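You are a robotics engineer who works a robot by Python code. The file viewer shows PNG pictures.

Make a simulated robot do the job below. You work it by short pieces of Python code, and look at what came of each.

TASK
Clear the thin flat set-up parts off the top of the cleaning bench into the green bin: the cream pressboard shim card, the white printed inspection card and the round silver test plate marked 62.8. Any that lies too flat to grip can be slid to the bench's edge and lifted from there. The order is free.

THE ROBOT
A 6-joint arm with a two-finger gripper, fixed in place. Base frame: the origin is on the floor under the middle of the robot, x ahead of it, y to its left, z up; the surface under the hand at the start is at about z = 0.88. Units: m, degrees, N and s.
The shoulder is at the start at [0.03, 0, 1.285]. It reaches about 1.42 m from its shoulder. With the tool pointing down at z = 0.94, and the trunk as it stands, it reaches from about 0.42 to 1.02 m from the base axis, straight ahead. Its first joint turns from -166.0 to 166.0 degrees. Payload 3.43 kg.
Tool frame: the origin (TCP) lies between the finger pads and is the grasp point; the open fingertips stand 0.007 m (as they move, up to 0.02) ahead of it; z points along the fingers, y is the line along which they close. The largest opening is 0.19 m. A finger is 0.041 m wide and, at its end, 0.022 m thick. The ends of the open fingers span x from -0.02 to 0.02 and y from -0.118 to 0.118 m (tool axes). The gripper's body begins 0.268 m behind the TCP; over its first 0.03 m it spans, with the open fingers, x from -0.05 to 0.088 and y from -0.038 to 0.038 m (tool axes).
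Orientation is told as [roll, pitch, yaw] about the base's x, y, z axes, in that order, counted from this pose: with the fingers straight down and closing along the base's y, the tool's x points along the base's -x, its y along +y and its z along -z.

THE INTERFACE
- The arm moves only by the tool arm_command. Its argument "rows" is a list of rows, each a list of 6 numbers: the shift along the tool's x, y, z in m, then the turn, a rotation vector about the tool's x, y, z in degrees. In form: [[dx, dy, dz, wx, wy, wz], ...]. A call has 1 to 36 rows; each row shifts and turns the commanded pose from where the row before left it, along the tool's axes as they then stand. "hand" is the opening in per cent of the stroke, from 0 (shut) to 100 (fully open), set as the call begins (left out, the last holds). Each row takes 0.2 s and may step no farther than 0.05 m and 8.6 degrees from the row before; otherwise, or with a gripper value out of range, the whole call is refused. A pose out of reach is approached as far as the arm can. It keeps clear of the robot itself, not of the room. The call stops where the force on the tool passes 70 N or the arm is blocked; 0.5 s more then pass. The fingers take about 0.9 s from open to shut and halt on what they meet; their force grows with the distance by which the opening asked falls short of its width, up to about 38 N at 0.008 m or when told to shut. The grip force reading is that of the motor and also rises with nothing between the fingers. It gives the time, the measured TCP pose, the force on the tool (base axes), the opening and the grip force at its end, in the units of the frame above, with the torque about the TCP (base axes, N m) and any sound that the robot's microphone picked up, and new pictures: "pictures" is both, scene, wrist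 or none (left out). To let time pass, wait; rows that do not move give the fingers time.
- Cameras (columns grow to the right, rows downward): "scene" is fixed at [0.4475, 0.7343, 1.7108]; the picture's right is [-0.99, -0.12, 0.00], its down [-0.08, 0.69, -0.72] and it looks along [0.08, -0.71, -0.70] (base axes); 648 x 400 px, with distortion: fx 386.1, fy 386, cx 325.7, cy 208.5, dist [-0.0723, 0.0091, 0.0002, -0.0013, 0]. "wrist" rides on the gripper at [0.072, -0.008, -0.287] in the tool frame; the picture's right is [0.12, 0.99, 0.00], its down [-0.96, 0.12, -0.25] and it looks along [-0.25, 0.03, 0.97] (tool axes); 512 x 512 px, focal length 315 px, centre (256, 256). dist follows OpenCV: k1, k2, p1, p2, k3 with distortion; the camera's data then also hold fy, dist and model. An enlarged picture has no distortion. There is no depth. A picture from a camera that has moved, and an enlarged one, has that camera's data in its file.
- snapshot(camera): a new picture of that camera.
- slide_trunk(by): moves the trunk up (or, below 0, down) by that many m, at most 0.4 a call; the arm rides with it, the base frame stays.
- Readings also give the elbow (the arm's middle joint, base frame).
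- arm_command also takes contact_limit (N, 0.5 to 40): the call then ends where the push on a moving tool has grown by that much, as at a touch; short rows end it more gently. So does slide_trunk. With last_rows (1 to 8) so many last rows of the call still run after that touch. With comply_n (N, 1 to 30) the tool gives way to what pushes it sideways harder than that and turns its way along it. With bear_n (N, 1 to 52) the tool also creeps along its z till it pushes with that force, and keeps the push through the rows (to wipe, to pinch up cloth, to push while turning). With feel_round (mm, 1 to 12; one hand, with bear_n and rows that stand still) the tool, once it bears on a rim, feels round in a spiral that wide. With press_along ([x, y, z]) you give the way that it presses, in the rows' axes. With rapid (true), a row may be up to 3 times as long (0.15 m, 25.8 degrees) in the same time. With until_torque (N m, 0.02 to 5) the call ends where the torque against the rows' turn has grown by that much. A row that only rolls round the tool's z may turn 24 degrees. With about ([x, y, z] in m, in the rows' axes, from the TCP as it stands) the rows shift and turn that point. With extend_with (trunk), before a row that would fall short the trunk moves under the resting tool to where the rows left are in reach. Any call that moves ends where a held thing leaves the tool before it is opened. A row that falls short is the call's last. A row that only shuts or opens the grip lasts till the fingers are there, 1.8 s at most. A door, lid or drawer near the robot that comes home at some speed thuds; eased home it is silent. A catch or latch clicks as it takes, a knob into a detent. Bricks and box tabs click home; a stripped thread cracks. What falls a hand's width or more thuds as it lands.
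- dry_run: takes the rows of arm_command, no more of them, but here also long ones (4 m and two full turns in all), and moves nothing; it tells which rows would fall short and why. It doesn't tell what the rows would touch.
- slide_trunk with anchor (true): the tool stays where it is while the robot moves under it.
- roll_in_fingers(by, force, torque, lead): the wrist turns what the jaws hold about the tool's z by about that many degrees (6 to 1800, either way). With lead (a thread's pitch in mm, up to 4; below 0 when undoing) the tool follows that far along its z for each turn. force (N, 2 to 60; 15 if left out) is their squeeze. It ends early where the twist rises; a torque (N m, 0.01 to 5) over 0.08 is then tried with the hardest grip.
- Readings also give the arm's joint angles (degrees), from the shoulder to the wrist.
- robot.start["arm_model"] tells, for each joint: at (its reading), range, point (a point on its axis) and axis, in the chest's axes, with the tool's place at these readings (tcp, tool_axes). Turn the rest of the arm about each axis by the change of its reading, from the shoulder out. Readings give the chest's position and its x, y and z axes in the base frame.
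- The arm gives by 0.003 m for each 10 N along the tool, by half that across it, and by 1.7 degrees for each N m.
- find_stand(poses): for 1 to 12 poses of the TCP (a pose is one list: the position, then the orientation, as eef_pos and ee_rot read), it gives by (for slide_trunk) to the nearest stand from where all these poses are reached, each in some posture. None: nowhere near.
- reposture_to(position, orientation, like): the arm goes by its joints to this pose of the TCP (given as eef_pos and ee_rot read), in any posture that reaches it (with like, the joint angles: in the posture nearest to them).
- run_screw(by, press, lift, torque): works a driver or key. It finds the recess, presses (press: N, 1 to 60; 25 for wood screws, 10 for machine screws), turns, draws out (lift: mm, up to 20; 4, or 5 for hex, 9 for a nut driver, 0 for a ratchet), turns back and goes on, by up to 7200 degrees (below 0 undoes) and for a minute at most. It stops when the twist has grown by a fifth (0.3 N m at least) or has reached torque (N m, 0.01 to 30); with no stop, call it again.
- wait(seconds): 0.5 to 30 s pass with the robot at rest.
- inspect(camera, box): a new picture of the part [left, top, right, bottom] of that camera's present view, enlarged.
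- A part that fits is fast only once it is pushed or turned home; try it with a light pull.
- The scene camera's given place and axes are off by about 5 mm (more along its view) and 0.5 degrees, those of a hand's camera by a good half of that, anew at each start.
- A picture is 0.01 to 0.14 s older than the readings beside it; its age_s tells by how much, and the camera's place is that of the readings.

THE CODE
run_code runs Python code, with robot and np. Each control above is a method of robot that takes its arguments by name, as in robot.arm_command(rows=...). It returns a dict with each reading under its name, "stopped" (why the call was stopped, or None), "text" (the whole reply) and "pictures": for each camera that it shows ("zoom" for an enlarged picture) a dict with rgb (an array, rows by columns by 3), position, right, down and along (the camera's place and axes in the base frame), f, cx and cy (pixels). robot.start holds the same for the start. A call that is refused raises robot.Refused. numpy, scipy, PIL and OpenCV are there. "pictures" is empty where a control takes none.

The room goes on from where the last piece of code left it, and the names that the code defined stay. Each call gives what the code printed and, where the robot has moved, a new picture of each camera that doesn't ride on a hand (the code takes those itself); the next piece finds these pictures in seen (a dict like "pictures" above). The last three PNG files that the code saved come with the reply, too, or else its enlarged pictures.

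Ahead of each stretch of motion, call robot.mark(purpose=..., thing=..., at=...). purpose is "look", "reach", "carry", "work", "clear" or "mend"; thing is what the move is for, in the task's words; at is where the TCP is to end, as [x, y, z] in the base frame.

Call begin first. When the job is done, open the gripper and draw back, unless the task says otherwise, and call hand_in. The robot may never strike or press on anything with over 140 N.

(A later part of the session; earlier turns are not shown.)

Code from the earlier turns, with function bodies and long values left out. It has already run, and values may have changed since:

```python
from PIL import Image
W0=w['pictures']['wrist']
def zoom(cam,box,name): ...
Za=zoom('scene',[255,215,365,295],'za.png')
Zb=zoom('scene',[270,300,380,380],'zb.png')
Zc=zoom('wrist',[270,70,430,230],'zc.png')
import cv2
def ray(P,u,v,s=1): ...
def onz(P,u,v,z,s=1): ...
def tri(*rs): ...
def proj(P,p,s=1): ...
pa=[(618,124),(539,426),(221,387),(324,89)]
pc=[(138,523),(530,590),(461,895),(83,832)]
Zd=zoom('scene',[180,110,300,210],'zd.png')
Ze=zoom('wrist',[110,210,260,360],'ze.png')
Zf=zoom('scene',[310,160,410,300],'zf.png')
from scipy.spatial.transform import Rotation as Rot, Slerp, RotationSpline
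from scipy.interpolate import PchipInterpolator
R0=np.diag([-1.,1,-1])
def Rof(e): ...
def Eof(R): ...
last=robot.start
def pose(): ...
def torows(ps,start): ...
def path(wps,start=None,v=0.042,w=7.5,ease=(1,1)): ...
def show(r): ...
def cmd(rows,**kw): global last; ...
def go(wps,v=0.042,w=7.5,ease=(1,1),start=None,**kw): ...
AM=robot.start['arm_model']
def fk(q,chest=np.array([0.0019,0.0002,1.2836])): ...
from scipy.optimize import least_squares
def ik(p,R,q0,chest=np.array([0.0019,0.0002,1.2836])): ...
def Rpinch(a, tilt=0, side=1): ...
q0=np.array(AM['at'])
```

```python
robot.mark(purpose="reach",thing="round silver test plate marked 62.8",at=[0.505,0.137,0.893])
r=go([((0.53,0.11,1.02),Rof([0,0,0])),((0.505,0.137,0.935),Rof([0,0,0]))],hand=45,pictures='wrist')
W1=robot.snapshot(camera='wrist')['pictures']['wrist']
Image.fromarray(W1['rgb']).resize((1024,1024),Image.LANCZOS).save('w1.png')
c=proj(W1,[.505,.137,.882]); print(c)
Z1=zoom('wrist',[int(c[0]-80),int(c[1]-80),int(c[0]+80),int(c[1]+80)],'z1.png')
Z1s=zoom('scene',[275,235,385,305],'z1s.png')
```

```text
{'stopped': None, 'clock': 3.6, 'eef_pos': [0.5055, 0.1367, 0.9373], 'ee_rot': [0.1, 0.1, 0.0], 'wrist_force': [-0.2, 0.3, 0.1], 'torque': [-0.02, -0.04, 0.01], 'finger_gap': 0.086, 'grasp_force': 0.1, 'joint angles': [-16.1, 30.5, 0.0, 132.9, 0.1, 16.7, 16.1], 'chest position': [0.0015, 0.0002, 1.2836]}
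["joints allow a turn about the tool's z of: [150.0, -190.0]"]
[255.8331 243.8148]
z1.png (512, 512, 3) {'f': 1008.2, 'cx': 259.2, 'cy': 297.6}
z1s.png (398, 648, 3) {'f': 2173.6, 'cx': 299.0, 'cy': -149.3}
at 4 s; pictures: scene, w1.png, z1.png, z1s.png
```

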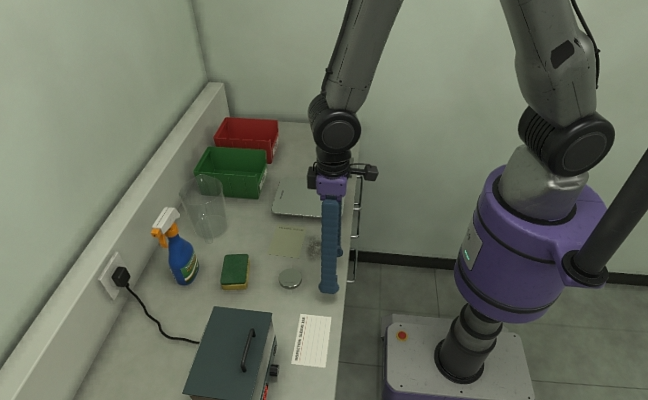

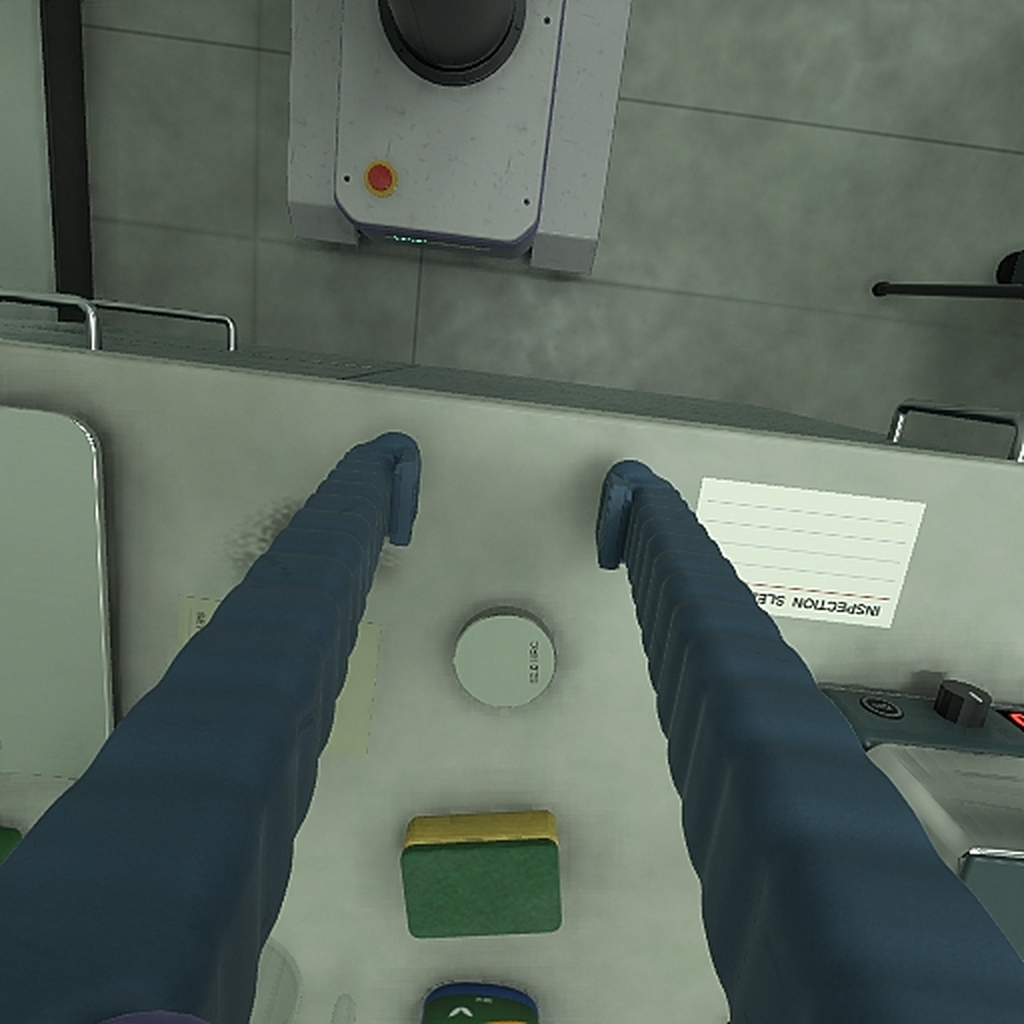

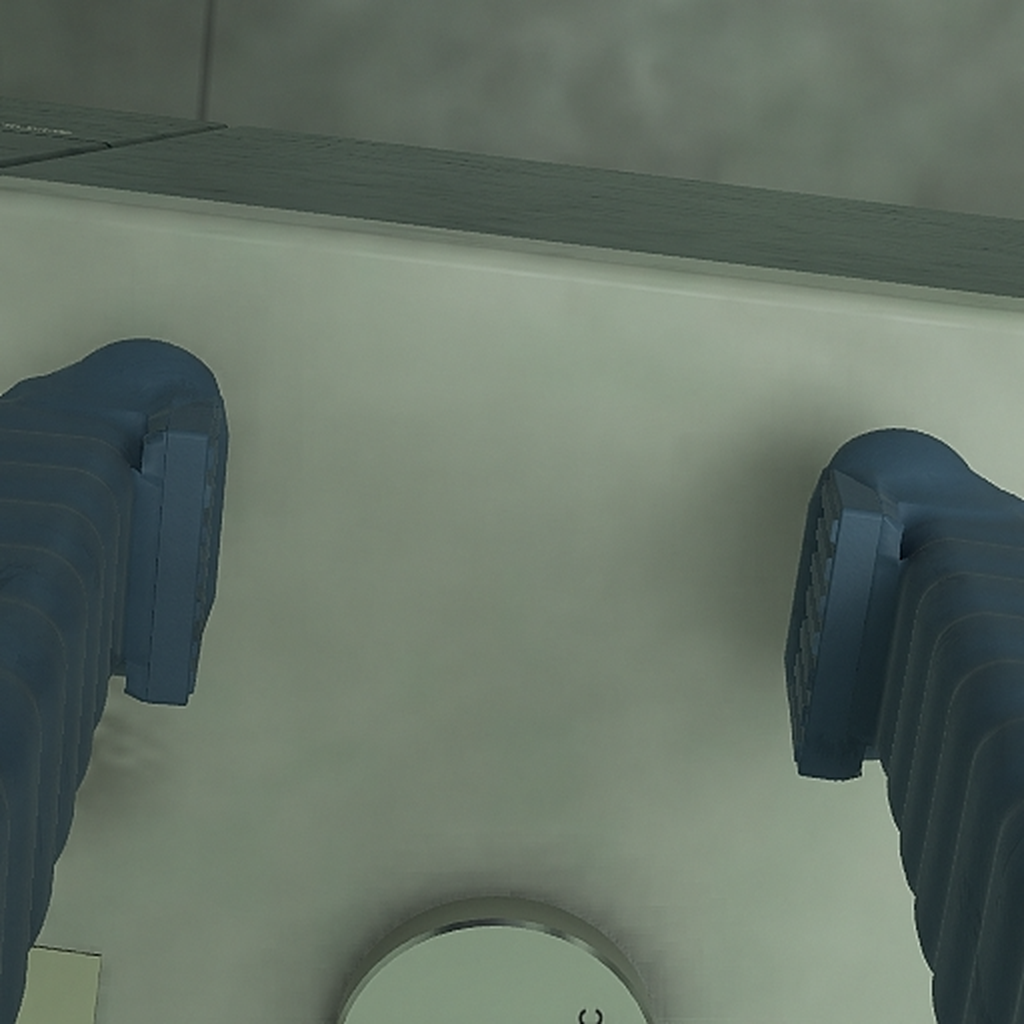

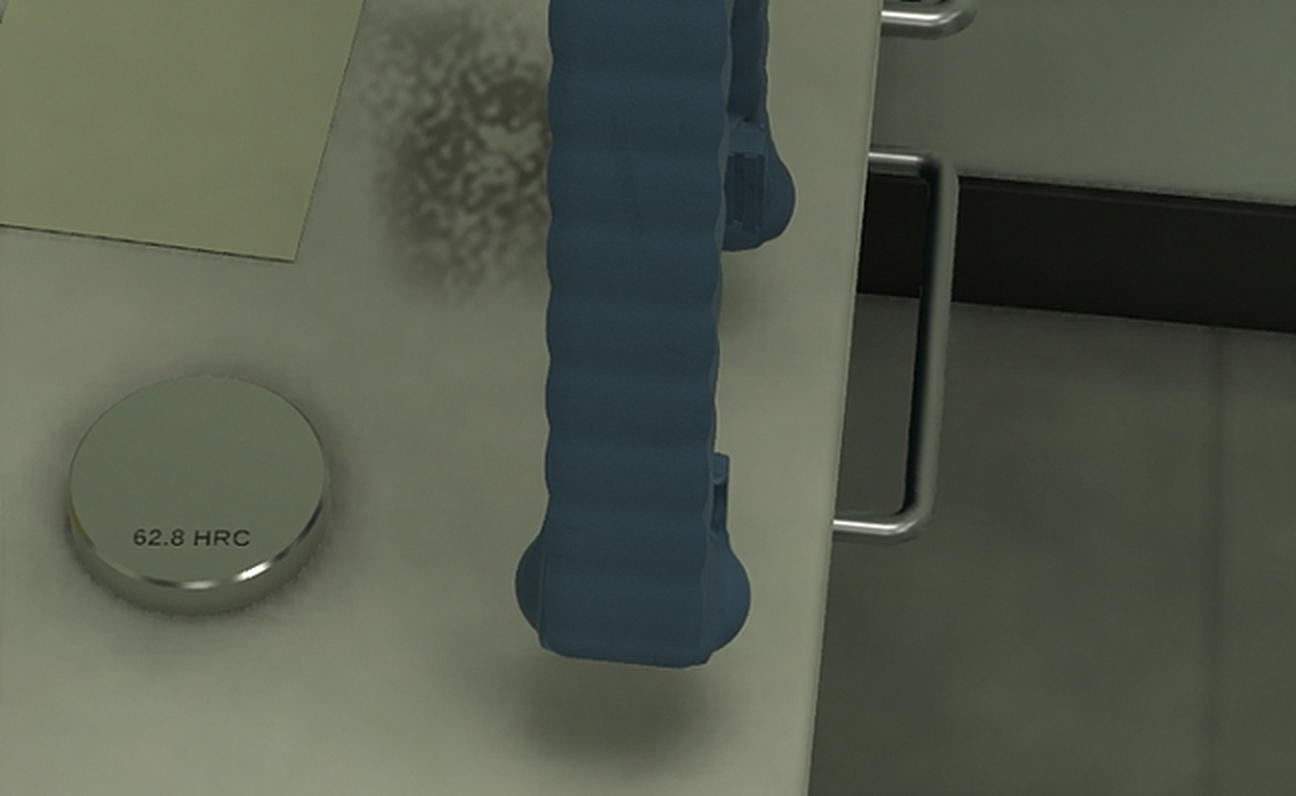

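```python
Z1p=zoom('wrist',[172,270,292,390],'z1p.png')
Z1c=zoom('wrist',[335,175,512,352],'z1c.png')
Z1t=zoom('wrist',[392,100,512,240],'z1t.png')
print(tri(ray(Z1s,199,478,2),ray(W1,505,660,2)),onz(W1,505,660,.882,2))
print('foot',onz(W1,880,290,0.01,2),onz(W1,1015,268,0.0,2))
```

```text
z1p.png (512, 512, 3) {'f': 1344.3, 'cx': 358.4, 'cy': -59.7}
z1c.png (512, 512, 3) {'f': 911.4, 'cx': -228.5, 'cy': 234.3}
z1t.png (512, 512, 3) {'f': 1152.3, 'cx': -424.2, 'cy': 570.5}
(array([0.611 , 0.1461, 0.8765]), [0.0012479458306050022, 0.0012479458306051087]) [0.6095 0.1454 0.882 ]
foot [0.2437 0.7818 0.01  ] [0.1759 1.0218 0.    ]
at 4 s; pictures: z1p.png, z1c.png, z1t.png
```

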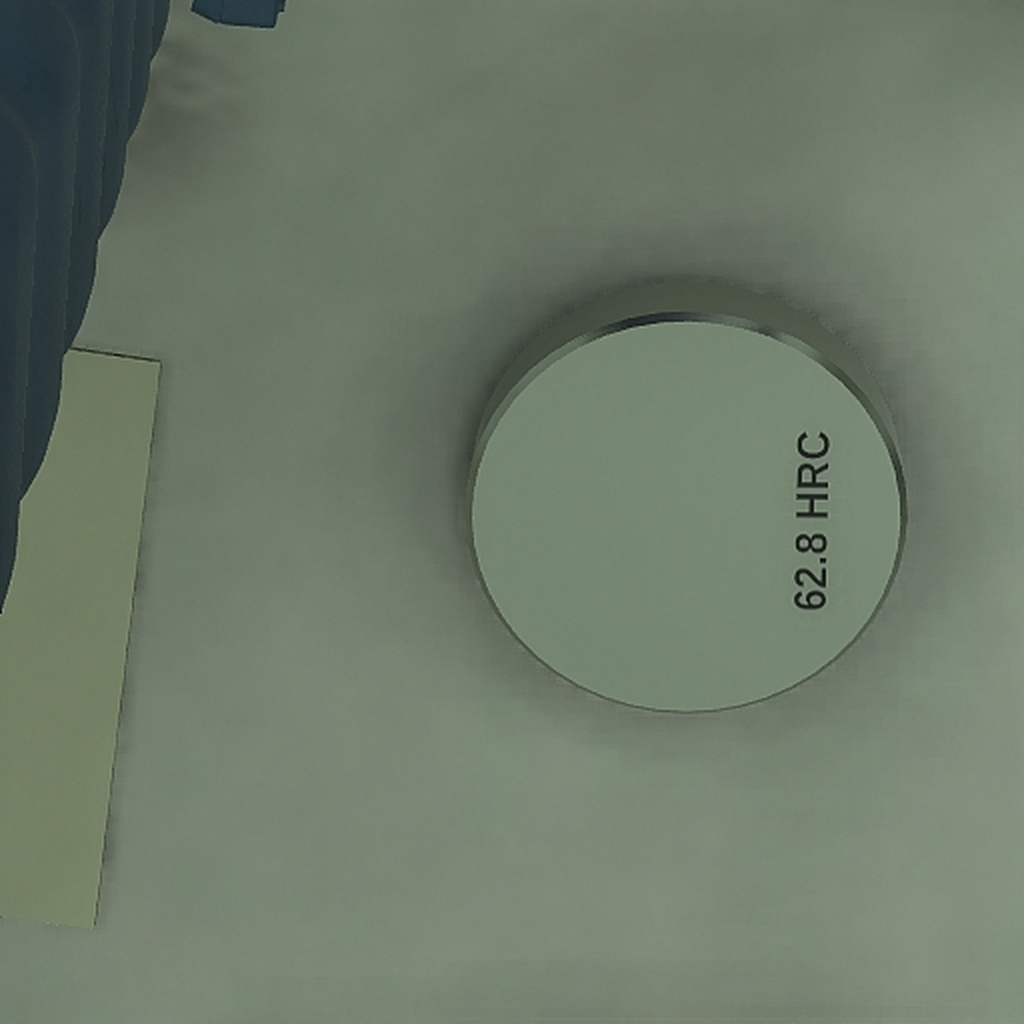

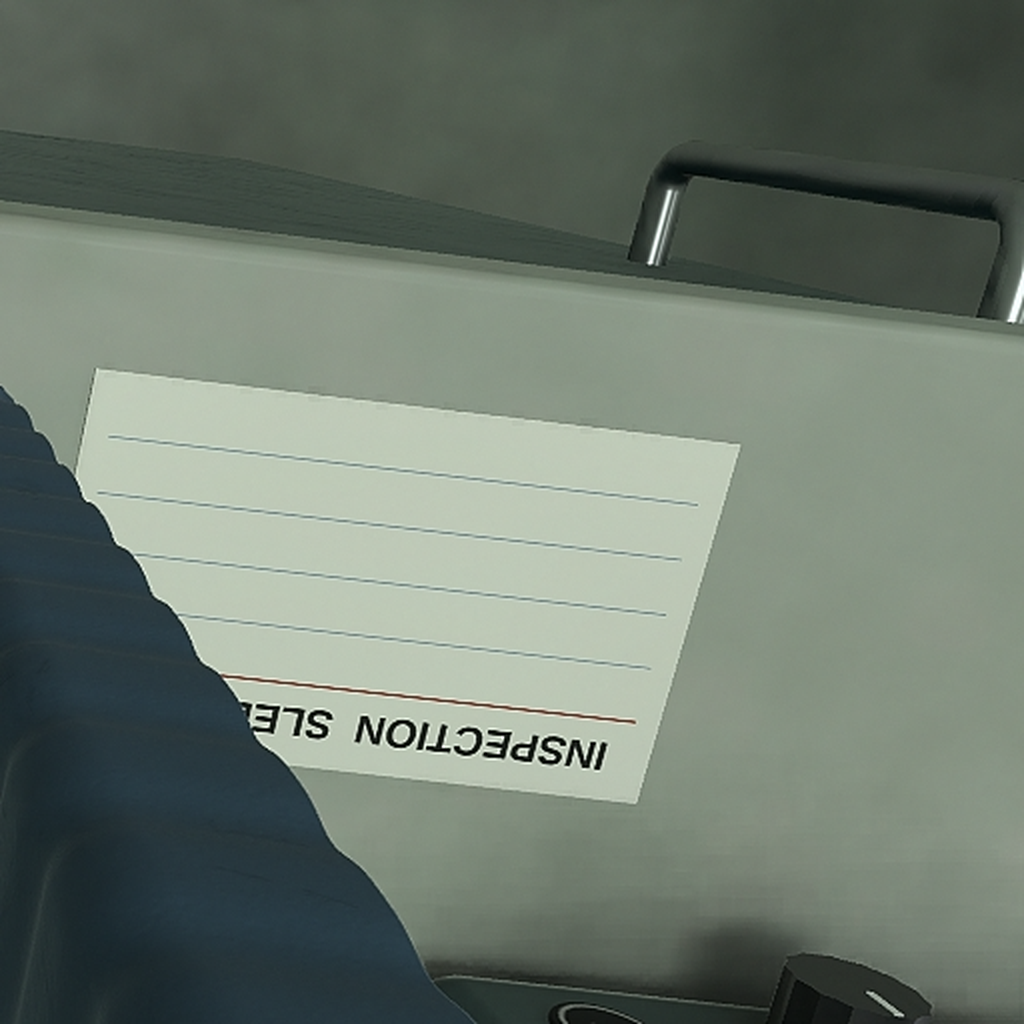

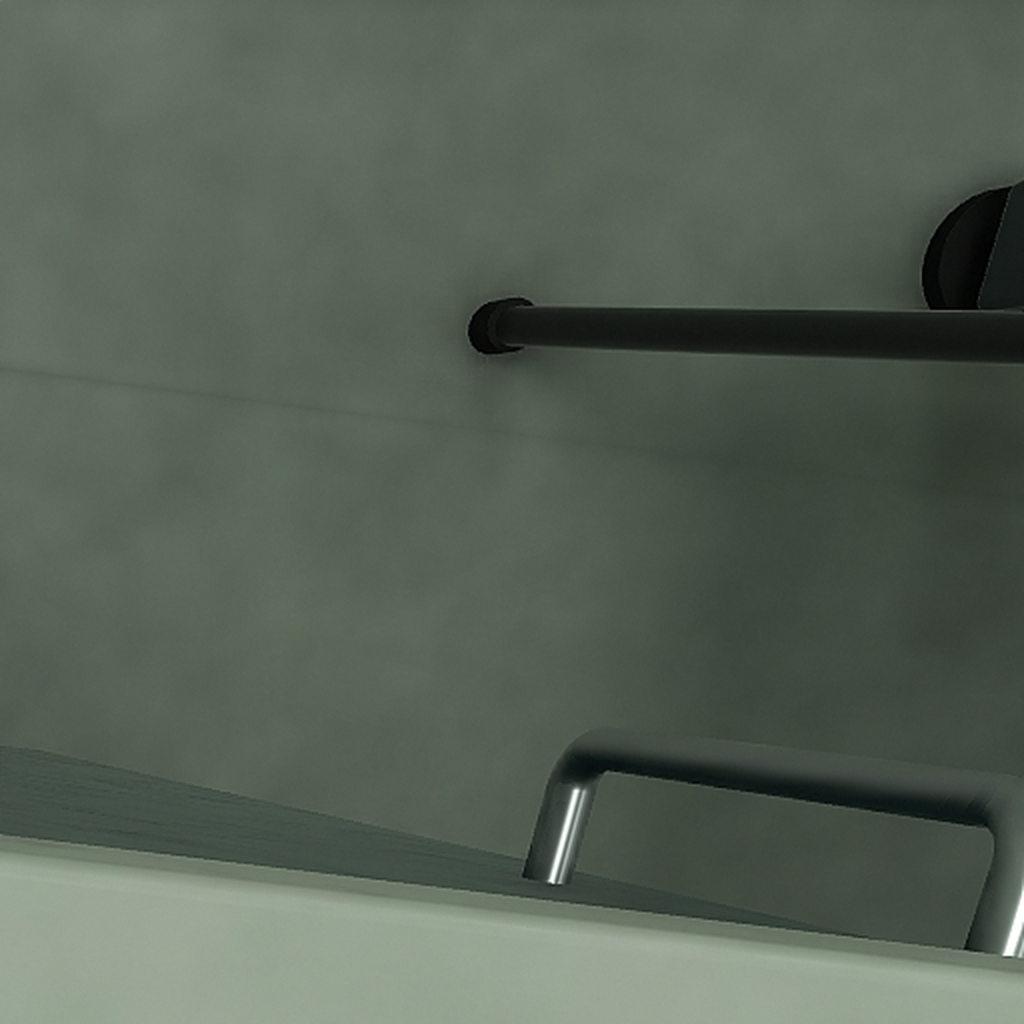

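```python
print(tri(ray(Zc,530,590,2),ray(Z1p,161,361,2)),tri(ray(Zc,461,895,2),ray(Z1p,95,927,2)))
print(tri(ray(W0,914,223,2),ray(Z1c,96,368,2)))
for z in (.865,.87,.875,.88):
    a,b,c=[onz(Z1c,*p,z,2) for p in[(96,368),(741,444),(637,803)]]; print(z,a,b,c,np.linalg.norm(a-b),np.linalg.norm(c-b))
    print('   plate',[onz(Z1p,*p,z+.01,2) for p in[(467,515),(907,515),(686,313),(686,713)]])
for a,b in [((96,368),(711,167)),((741,444),(652,669)),((637,803),(318,629))]: print(tri(ray(Z1c,*a,2),ray(Zb,*b,2)))
# fingers seen by wrist camera: pad back corners
p,R=pose()
for z in (.937+.018,.937+.02):
  print([ (onz(Z1,*q,z,2)-p) for q in[(208,434),(187,704),(842,508),(799,775)]])
print([ (onz(Z1,*q,.937-.006,2)-p) for q in[(150,339),(905,429)]])
```

```text
(array([0.5953, 0.0704, 0.8813]), [0.0007172686342752447, 0.0007172686342751589]) (array([0.6857, 0.0669, 0.8811]), [0.00067029933375325, 0.0006702993337533413])
(array([0.4861, 0.2403, 0.8831]), [0.0006614029006747386, 0.0006614029006747927])
0.865 [0.4893 0.2469 0.865 ] [0.4893 0.3795 0.865 ] [0.5685 0.3794 0.865 ] 0.13261329392938803 0.07916729026726539
   plate [array([0.6173, 0.1147, 0.875 ]), array([0.6099, 0.1769, 0.875 ]), array([0.5829, 0.1421, 0.875 ]), array([0.645 , 0.1493, 0.875 ])]
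0.87 [0.4885 0.2452 0.87  ] [0.4885 0.376  0.87  ] [0.5666 0.3759 0.87  ] 0.13076579749682485 0.07806437454885834
   plate [array([0.6147, 0.1149, 0.88  ]), array([0.6073, 0.1762, 0.88  ]), array([0.5807, 0.1419, 0.88  ]), array([0.6419, 0.149 , 0.88  ])]
0.875 [0.4878 0.2436 0.875 ] [0.4877 0.3725 0.875 ] [0.5647 0.3724 0.875 ] 0.12891830106426158 0.07696145883045113
   plate [array([0.612 , 0.1151, 0.885 ]), array([0.6048, 0.1755, 0.885 ]), array([0.5786, 0.1417, 0.885 ]), array([0.6389, 0.1487, 0.885 ])]
0.88 [0.487  0.2419 0.88  ] [0.4869 0.369  0.88  ] [0.5628 0.3689 0.88  ] 0.12707080463169837 0.07585854311204397
   plate [array([0.6094, 0.1153, 0.89  ]), array([0.6023, 0.1749, 0.89  ]), array([0.5764, 0.1415, 0.89  ]), array([0.6358, 0.1484, 0.89  ])]
(array([0.4895, 0.246 , 0.8675]), [0.0005964195016242745, 0.0005964195016242658])
(array([0.4891, 0.3753, 0.8709]), [0.0007692977293558597, 0.0007692977293557914])
(array([0.5664, 0.3751, 0.8711]), [0.00024876850140788983, 0.000248768501408119])
[array([-0.0223, -0.0443,  0.0177]), array([ 0.016 , -0.0441,  0.0177]), array([-0.0224,  0.0422,  0.0177]), array([0.0162, 0.0423, 0.0177])]
[array([-0.0227, -0.044 ,  0.0197]), array([ 0.0153, -0.0438,  0.0197]), array([-0.0228,  0.0419,  0.0197]), array([0.0156, 0.0419, 0.0197])]
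[array([-0.0308, -0.057 , -0.0063]), array([-0.0307,  0.054 , -0.0063])]
at 4 s; pictures: none, as the robot has not moved
```

```python
D0=Rof([0,0,0])
robot.mark(purpose="reach",thing="round silver test plate marked 62.8",at=[0.6085,0.146,0.899])
r=go([((0.595,0.145,0.930),D0),((0.6085,0.146,0.916),D0)],v=0.035,hand=42)
W2=robot.snapshot(camera='wrist')['pictures']['wrist']
c=proj(W2,[.606,.145,.89]); print(c)
Z2=zoom('wrist',[int(c[0]-80),int(c[1]-80),int(c[0]+80),int(c[1]+80)],'z2.png')
print(proj(Z2,[.606,.145,.89],2))
```

```text
{'stopped': None, 'clock': 5.1, 'eef_pos': [0.6097, 0.1459, 0.9154], 'ee_rot': [0.0, 0.3, -0.1], 'wrist_force': [0.5, -0.6, 0.3], 'torque': [0.01, -0.05, -0.01], 'finger_gap': 0.0797, 'grasp_force': 0.0, 'joint angles': [-14.2, 37.7, 0.0, 118.6, 0.1, 23.9, 14.1], 'chest position': [0.0015, 0.0001, 1.2837]}
["joints allow a turn about the tool's z of: [150.0, -180.0]"]
[255.4297 246.438 ]
z2.png (512, 512, 3) {'f': 1008.2, 'cx': 259.2, 'cy': 288.0}
[514.7502 514.8103]
at 5 s; pictures: scene, z2.png
```

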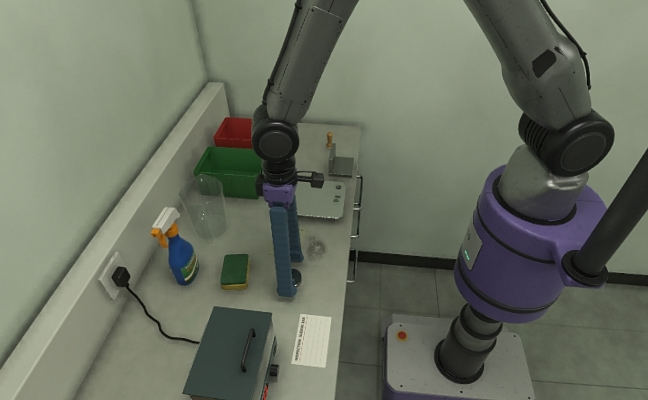

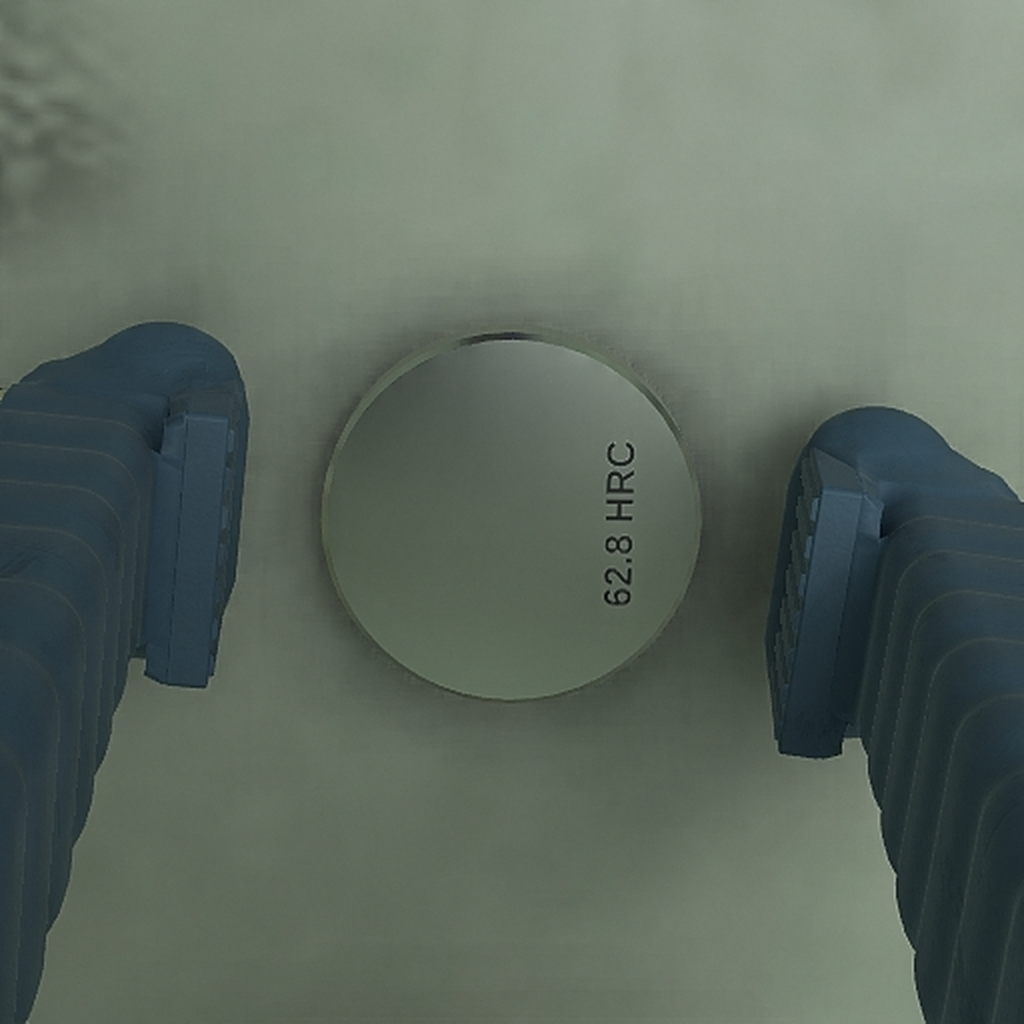

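```python
st=pose()
ps=[((0.609,0.146,z),D0) for z in [0.910,0.905,0.902,0.900,0.898,0.896,0.894,0.892]]
r=cmd(torows(ps,st),contact_limit=3)
Z2s=zoom('scene',[250,255,330,315],'z2s.png')
```

```text
{'stopped': "stopped in row 6: the force on the tool changed by as much as was asked; the commanded pose now lies on the row's line, as far along as the tool got", 'clock': 6.9, 'eef_pos': [0.6074, 0.1469, 0.8995], 'ee_rot': [0.0, -0.2, -0.1], 'wrist_force': [1.3, -0.1, 2.2], 'torque': [-0.04, -0.01, -0.02], 'finger_gap': 0.0797, 'grasp_force': 0.1, 'joint angles': [-14.3, 39.0, 0.0, 119.5, -0.2, 21.2, 14.5], 'chest position': [0.0019, 0.0003, 1.2836]}
["joints allow a turn about the tool's z of: [150.0, -190.0]", "stopped in row 6: the force on the tool changed by as much as was asked; the commanded pose now lies on the row's line, as far along as the tool got"]
z2s.png (398, 648, 3) {'f': 2526.6, 'cx': 559.0, 'cy': -304.5}
at 7 s; pictures: scene, z2s.png
```

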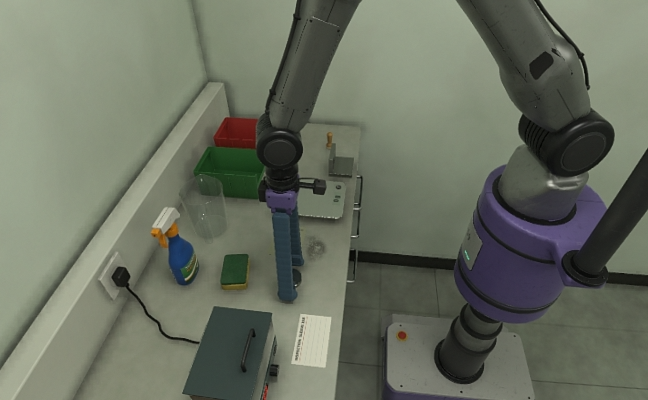

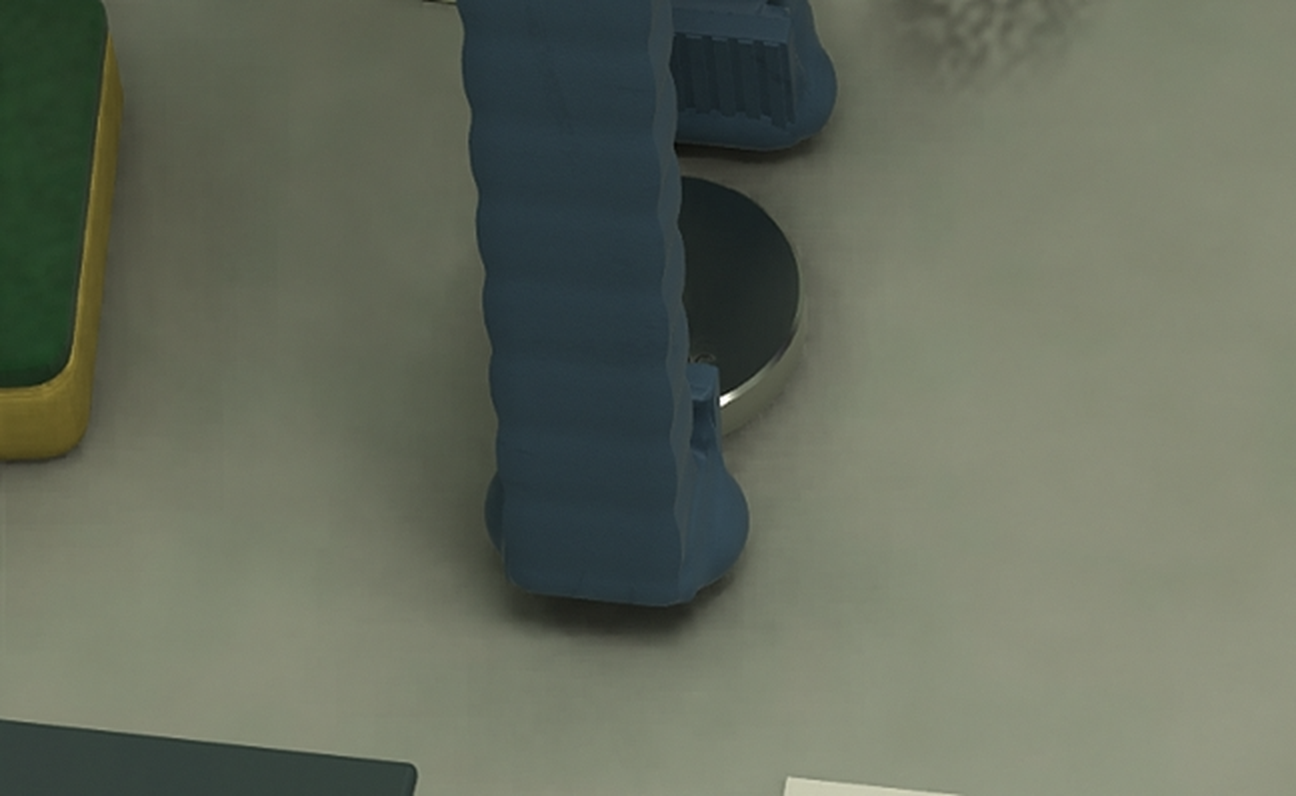

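```python
r=cmd([[0,0,-0.0015,0,0,0],[0]*6,[0]*6],hand=22)
W3=robot.snapshot(camera='wrist')['pictures']['wrist']
Z3=zoom('wrist',[176,170,336,330],'z3.png')
# plan carry
wp=[((0.612,0.14,0.96),D0),((0.69,-0.06,1.04),D0),((0.79,-0.205,1.05),D0),((0.812,-0.219,1.02),D0)]
print(robot.dry_run(rows=torows(path(wp),pose()))['text'])
for n,c,z in [('back +y top',(716,948),.981),('back -y top',(204,893),.981),('front +y top',(778,241),.981),('floor back -y',(336,723),.884),('lip -y',(326,152),.935),('front +y bottom',(806,176),.881)]: print(n,onz(Ze,*c,z,2))
print('jug',[onz(W0,*c,1.025,2) for c in[(507,668),(590,587),(660,650),(580,716)]])
```

```text
{'stopped': None, 'clock': 7.6, 'eef_pos': [0.6067, 0.1474, 0.8998], 'ee_rot': [0.0, -0.5, -0.1], 'wrist_force': [-0.5, 0.2, 0.5], 'torque': [0.07, 0.07, 0.01], 'finger_gap': 0.0574, 'grasp_force': 37.7, 'joint angles': [-14.4, 38.8, 0.0, 119.8, -0.3, 20.8, 14.7], 'chest position': [0.0019, 0.0003, 1.2836]}
['mean force: [0.25, -0.47, 0.18]', "joints allow a turn about the tool's z of: [150.0, -190.0]"]
z3.png (512, 512, 3) {'f': 1008.2, 'cx': 256.0, 'cy': 275.2}
every row is in reach
back +y top [ 0.9567 -0.1469  0.981 ]
back -y top [ 0.9566 -0.2843  0.981 ]
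front +y top [ 0.7606 -0.1486  0.981 ]
floor back -y [ 0.9518 -0.2782  0.884 ]
lip -y [ 0.7613 -0.274   0.935 ]
front +y bottom [ 0.7631 -0.1501  0.881 ]
jug [array([ 0.8949, -0.0823,  1.025 ]), array([ 0.8159, -0.0245,  1.025 ]), array([0.8637, 0.0411, 1.025 ]), array([ 0.932 , -0.0155,  1.025 ])]
at 8 s; pictures: scene, z3.png
```

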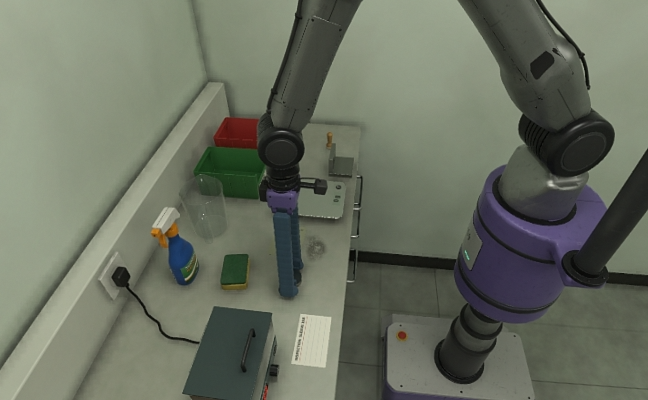

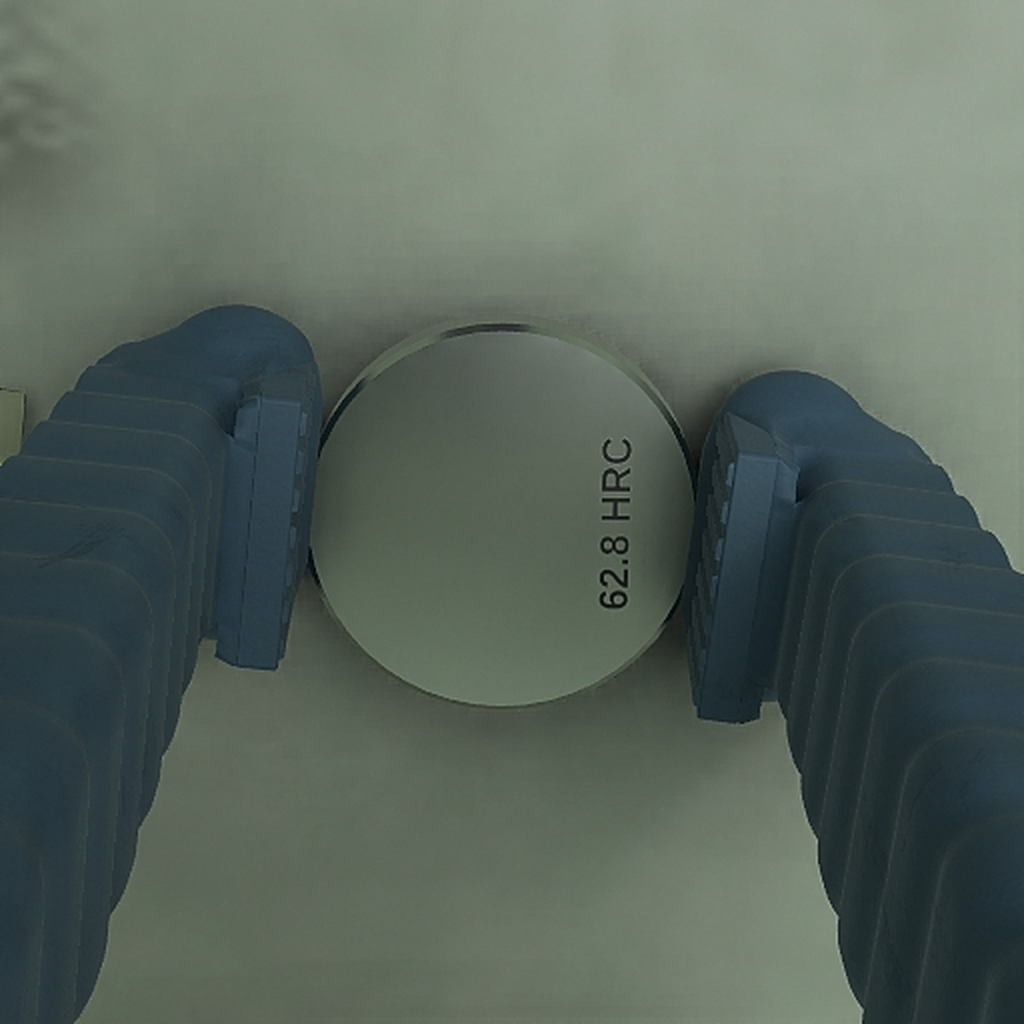

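```python
robot.mark(purpose="carry",thing="round silver test plate marked 62.8",at=[0.812,-0.215,0.904])
st=pose()
pre=[((0.607,0.1474,0.903),D0),((0.607,0.1474,0.910),D0),((0.607,0.147,0.922),D0)]
wp=[((0.615,0.125,0.96),D0),((0.69,-0.08,1.015),D0),((0.76,-0.195,1.03),D0),((0.812,-0.215,1.02),D0)]
r=cmd(torows(pre+path(wp,(np.array(pre[-1][0]),D0),v=0.036),st))
W4=robot.snapshot(camera='wrist')['pictures']['wrist']
Image.fromarray(W4['rgb']).resize((1024,1024),Image.LANCZOS).save('w4.png')
```

```text
{'stopped': None, 'clock': 12.3, 'eef_pos': [0.8126, -0.2159, 1.0206], 'ee_rot': [-0.3, 0.2, 0.0], 'wrist_force': [0.0, -0.8, -2.8], 'torque': [0.0, 0.01, -0.01], 'finger_gap': 0.0574, 'grasp_force': 37.7, 'joint angles': [15.3, 45.3, 0.0, 80.5, -0.4, 54.2, -15.0], 'chest position': [0.0024, 0.0001, 1.2836]}
["joints allow a turn about the tool's z of: [180.0, -150.0]"]
at 12 s; pictures: scene, w4.png
```

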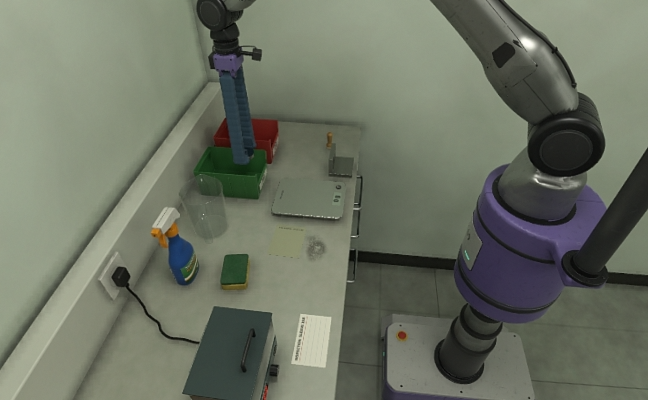

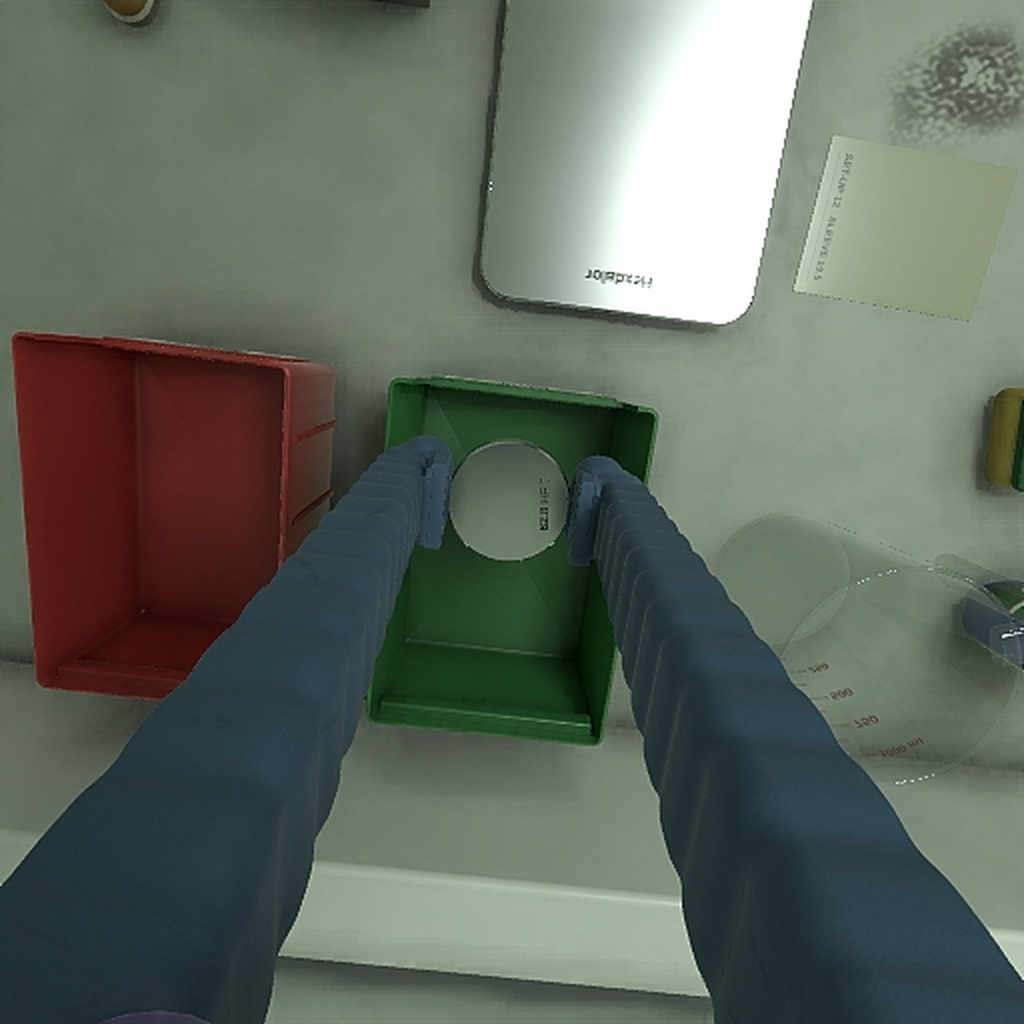

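```python
C=np.array([onz(W4,*c,.981,2) for c in[(389,378),(659,409),(601,746),(365,719)]]); print(C, C.mean(0))
print(tri(ray(W4,601,746,2),ray(Ze,719,951,2)),tri(ray(W4,365,719,2),ray(Ze,201,896,2)))
yb=C[:,1].mean()+0.001
assert abs(yb+.215)<.005
r=go([((0.810,yb,0.918),D0)],v=0.03)
assert r['stopped'] is None
r=cmd(torows([((0.810,yb,z),D0) for z in [0.913,0.909,0.906,0.904,0.902,0.900,0.898]],pose()),contact_limit=3)
Z5=zoom('wrist',[146,140,366,360],'z5.png')
```

```text
[[ 0.7628 -0.2863  0.981 ]
 [ 0.762  -0.1468  0.981 ]
 [ 0.9608 -0.1466  0.981 ]
 [ 0.9597 -0.2865  0.981 ]] [ 0.8613 -0.2165  0.981 ]
(array([ 0.9597, -0.1463,  0.9801]), [0.0014263269602751004, 0.0014263269602751848]) (array([ 0.9609, -0.2868,  0.9775]), [0.0009911542274041504, 0.0009911542274039587])
{'stopped': None, 'clock': 13.9, 'eef_pos': [0.8104, -0.2151, 0.919], 'ee_rot': [-0.3, -0.1, 0.0], 'wrist_force': [-0.5, -0.6, -1.8], 'torque': [0.01, 0.0, 0.01], 'finger_gap': 0.0574, 'grasp_force': 37.9, 'joint angles': [15.3, 51.0, 0.0, 84.0, -0.2, 44.8, -15.2], 'chest position': [0.0023, 0.0002, 1.2836]}
["joints allow a turn about the tool's z of: [180.0, -150.0]"]
{'stopped': "stopped in row 6: the force on the tool changed by as much as was asked; the commanded pose now lies on the row's line, as far along as the tool got", 'clock': 15.6, 'eef_pos': [0.8104, -0.216, 0.9043], 'ee_rot': [0.3, 0.1, 0.0], 'wrist_force': [-1.7, -0.1, -3.5], 'torque': [0.01, 0.02, -0.02], 'finger_gap': 0.0574, 'grasp_force': 37.6, 'joint angles': [15.6, 52.1, 0.0, 83.7, 0.5, 44.2, -15.9], 'chest position': [0.0023, 0.0002, 1.2836]}
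["joints allow a turn about the tool's z of: [180.0, -150.0]", "stopped in row 6: the force on the tool changed by as much as was asked; the commanded pose now lies on the row's line, as far along as the tool got"]
z5.png (512, 512, 3) {'f': 733.3, 'cx': 256.0, 'cy': 270.0}
at 16 s; pictures: scene, z5.png
```

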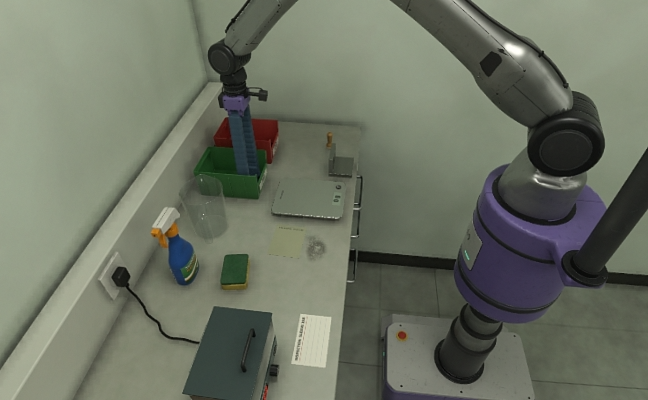

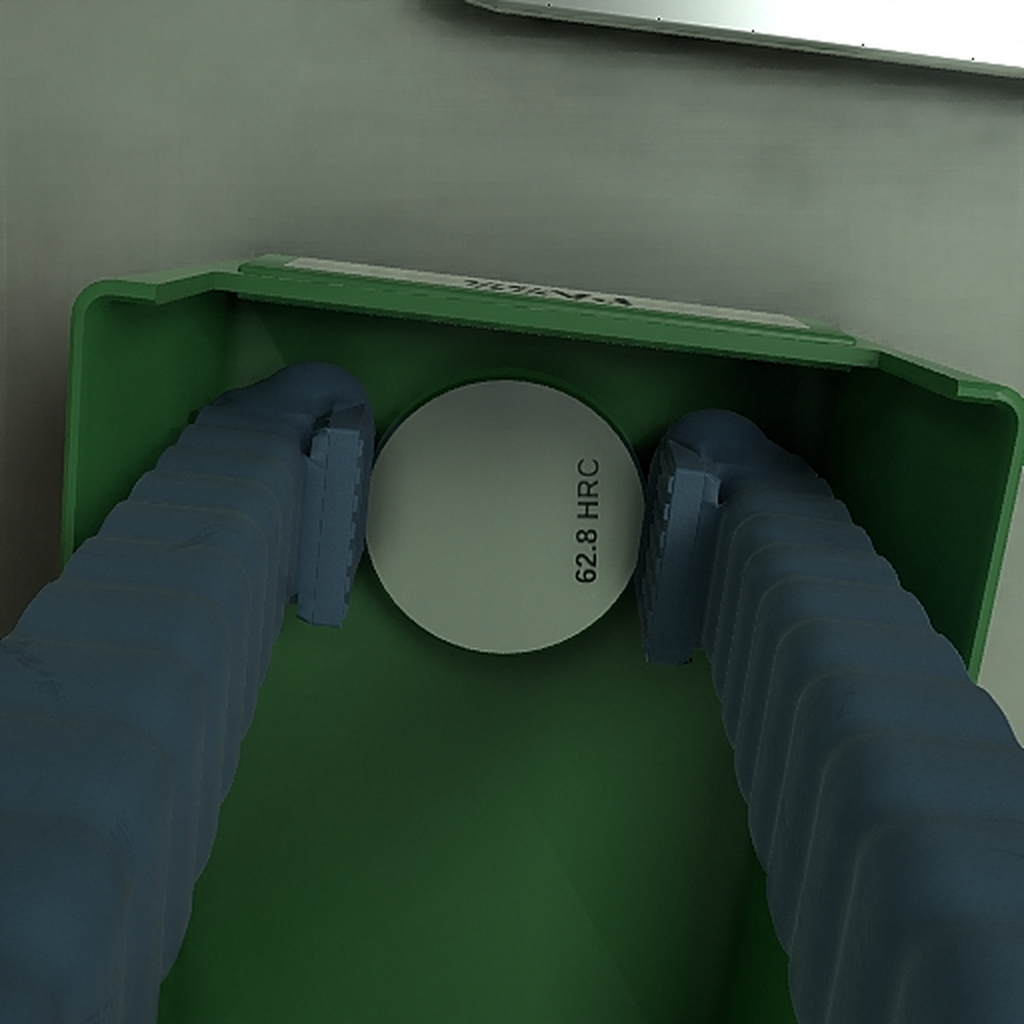

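```python
print('edge from W1',[onz(Z1,*c,.880,2) for c in[(0,193),(1024,318)]],[onz(Z1c,*c,.880,2) for c in[(0,218),(1024,337)]])
qn=np.array(last['joint angles'])
for hd in (0,5):
  q,_=ik(np.array([.88,-.24,1.0]),Rof([0,0,80]),qn)
  for t in (0,10,20,25,30,35,40,45,50):
    R=Rpinch(hd,90-t,-1); p=np.array([.925,-.24,.888])-0.107*R[:,2]
    q,e=ik(p,R,q); print(hd,t,p,q.round(0))
def dry(wps,start=None):
    return robot.dry_run(rows=torows([(np.array(p),R) for p,R in wps],pose()))['text'][:330]
for y in (0.08,0.12,0.2,0.28,0.35):
  for a in (45,50,55):
    w=[((.7,-.1,1.05),D0),((.495,y-.03,.90),Rof([0,0,90-a])),((.49,y-.02,.93),Rof([0,0,90-a])),((.43,y+.03,.93),Rpinch(a,40,-1)),((.395,y+.04,.883),Rpinch(a,0,-1)),((.425,y,.883),Rpinch(a,0,-1))]
    q=qn
    for pp,RR in path(w): q,e=ik(pp,RR,q)
    print(y,a,q.round(0),fk(q)[2][5],dry(w))
```

```text
edge from W1 [array([0.4606, 0.0444, 0.88  ]), array([0.4609, 0.2185, 0.88  ])] [array([0.4609, 0.2185, 0.88  ]), array([0.4601, 0.4168, 0.88  ])]
0 0 [ 0.925 -0.24   0.995] [  15.   59.   -0.   54.   -0.   67. -105.]
0 10 [ 0.9064 -0.24    0.9934] [  17.   50.   -0.   76.    4.   44. -109.]
0 20 [ 0.8884 -0.24    0.9885] [  19.   44.   -0.   93.   15.   25. -121.]
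0 25 [ 0.8798 -0.24    0.985 ] [  20.   43.    0.  100.   31.   16. -138.]
0 30 [ 0.8715 -0.24    0.9807] [  21.   42.   -0.  107.   71.   11. -179.]
0 35 [ 0.8636 -0.24    0.9756] [  22.   42.    0.  112.  119.   14. -228.]
0 40 [ 0.8562 -0.24    0.97  ] [  23.   42.    0.  117.  139.   23. -249.]
0 45 [ 0.8493 -0.24    0.9637] [  25.   44.    0.  122.  147.   33. -259.]
0 50 [ 0.843  -0.24    0.9568] [  26.   47.    0.  125.  151.   43. -265.]
5 0 [ 0.925 -0.24   0.995] [  15.   59.    0.   54.   -0.   67. -100.]
5 10 [ 0.9065 -0.2384  0.9934] [  16.   50.    0.   77.    3.   44. -103.]
5 20 [ 0.8885 -0.2368  0.9885] [  17.   44.    0.   94.   11.   23. -112.]
5 25 [ 0.88   -0.2361  0.985 ] [  18.   42.    0.  101.   24.   14. -125.]
5 30 [ 0.8717 -0.2353  0.9807] [  19.   41.   -0.  108.   74.    7. -176.]
5 35 [ 0.8639 -0.2347  0.9756] [  20.   41.   -0.  114.  136.   12. -239.]
5 40 [ 0.8565 -0.234   0.97  ] [  21.   42.   -0.  119.  153.   22. -256.]
5 45 [ 0.8496 -0.2334  0.9637] [  22.   44.   -0.  123.  158.   33. -263.]
5 50 [ 0.8433 -0.2329  0.9568] [  22.   46.    0.  127.  161.   44. -267.]
0.08 45 [-75.  87.   0. 125. -64.  75. 118.] [0.1316 0.3735 0.8831] would fall short: row 4, 5, 6 (row 4: joint 3 at its end (1 is at the shoulder); short by 0.053 m and 34.0 degrees; another posture of the arm reaches the last pose; with extend_with the robot looks for a place from which the rows are in reach)
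0.08 50 [-72.  85.  -0. 122. -61.  76. 113.] [0.1583 0.398  0.8831] would fall short: row 4 (row 4: joint 3 at its end (1 is at the shoulder); short by 0.048 m and 31.0 degrees; another posture of the arm reaches the last pose; with extend_with the robot looks for a place from which the rows are in reach)
0.08 55 [-70.  84.  -0. 118. -57.  77. 109.] [0.187  0.42   0.8831] every row is in reach
0.12 45 [-76.  85.  -0. 121. -61.  77. 112.] [0.1316 0.4135 0.8831] would fall short: row 4 (row 4: joint 3 at its end (1 is at the shoulder); short by 0.035 m and 23.0 degrees; another posture of the arm reaches the last pose; with extend_with the robot looks for a place from which the rows are in reach)
0.12 50 [-74.  84.   0. 117. -58.  78. 108.] [0.1583 0.438  0.8831] every row is in reach
0.12 55 [-71.  83.  -0. 114. -55.  80. 104.] [0.187  0.46   0.8831] every row is in reach
0.2 45 [-78.  83.   0. 112. -57.  82. 103.] [0.1316 0.4935 0.8831] every row is in reach
0.2 50 [-76.  83.   0. 108. -54.  83.  99.] [0.1583 0.5179 0.8831] every row is in reach
0.2 55 [-74.  82.  -0. 105. -51.  85.  96.] [0.187  0.54   0.8831] every row is in reach
0.28 45 [-80.  82.   0. 102. -55.  87.  94.] [0.1316 0.5735 0.8831] would fall short: row 5 (row 5: the arm would meet the robot's body; short by 0.005 m and 4.0 degrees; another posture of the arm reaches the last pose; with extend_with the robot looks for a place from which the rows are in reach)
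0.28 50 [-78.  83.  -0.  98. -52.  90.  90.] [0.1583 0.5979 0.8831] every row is in reach
0.28 55 [-76.  83.  -0.  94. -49.  92.  88.] [0.187  0.62   0.8831] every row is in reach
0.35 45 [-81.  83.  -0.  92. -54.  93.  86.] [0.1316 0.6435 0.8831] would fall short: row 5 (row 5: the arm would meet the robot's body; short by 0.014 m and 9.0 degrees; another posture of the arm reaches the last pose; with extend_with the robot looks for a place from which the rows are in reach)
0.35 50 [-79.  84.   0.  88. -51.  95.  83.] [0.1583 0.6679 0.8831] every row is in reach
0.35 55 [-77.  85.  -0.  83. -48.  98.  81.] [0.187  0.69   0.8831] every row is in reach
at 16 s; pictures: scene
```

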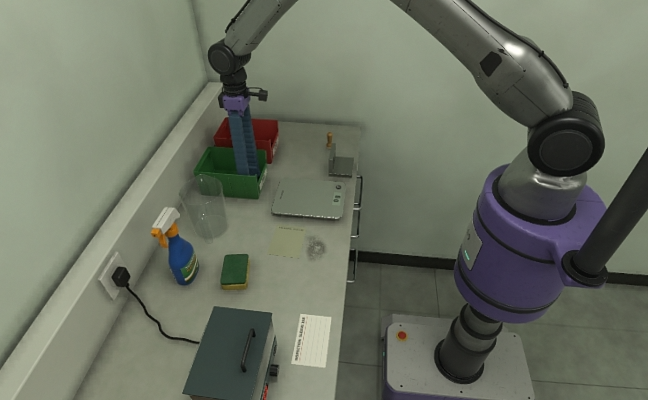

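```python
robot.mark(purpose="clear",thing="round silver test plate marked 62.8",at=[0.805,-0.215,1.01])
st=pose()
r=cmd([[0]*6]*2+torows(path([((0.809,-0.2155,0.97),D0),((0.803,-0.2155,1.008),D0)],st,ease=(1,0)),st),hand=37)
assert r['stopped'] is None
Y=lambda a: Rof([0,0,a])
robot.mark(purpose="reach",thing="cream pressboard shim card",at=[0.652,-0.002,0.902])
r=go([((0.74,-0.17,1.025),Y(-1)),((0.665,-0.03,0.975),Y(-2)),((0.652,-0.002,0.92),Y(-2.4))],hand=14)
W6=robot.snapshot(camera='wrist')['pictures']['wrist']
Image.fromarray(W6['rgb']).resize((1024,1024),Image.LANCZOS).save('w6.png')
Z6=zoom('scene',[180,130,380,300],'z6.png')
```

```text
{'stopped': None, 'clock': 17.5, 'eef_pos': [0.8035, -0.215, 1.0065], 'ee_rot': [0.2, 0.3, 0.0], 'wrist_force': [-0.5, 0.1, -4.3], 'torque': [0.07, 0.33, -0.02], 'finger_gap': 0.0681, 'grasp_force': 0.0, 'joint angles': [15.7, 45.3, 0.0, 82.8, 0.3, 52.2, -15.8], 'chest position': [0.0024, -0.0003, 1.2834]}
["joints allow a turn about the tool's z of: [180.0, -150.0]"]
{'stopped': None, 'clock': 20.1, 'eef_pos': [0.6509, -0.0024, 0.92], 'ee_rot': [-0.2, -0.6, -2.3], 'wrist_force': [0.5, -0.1, 1.0], 'torque': [-0.03, 0.01, 0.02], 'finger_gap': 0.0267, 'grasp_force': 0.1, 'joint angles': [0.0, 38.3, 0.0, 115.8, -0.6, 25.4, 2.8], 'chest position': [0.0011, -0.0007, 1.2839]}
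["joints allow a turn about the tool's z of: [170.0, -170.0]"]
z6.png (398, 648, 3) {'f': 891.3, 'cx': 431.1, 'cy': 183.5}
at 20 s; pictures: scene, w6.png, z6.png
```

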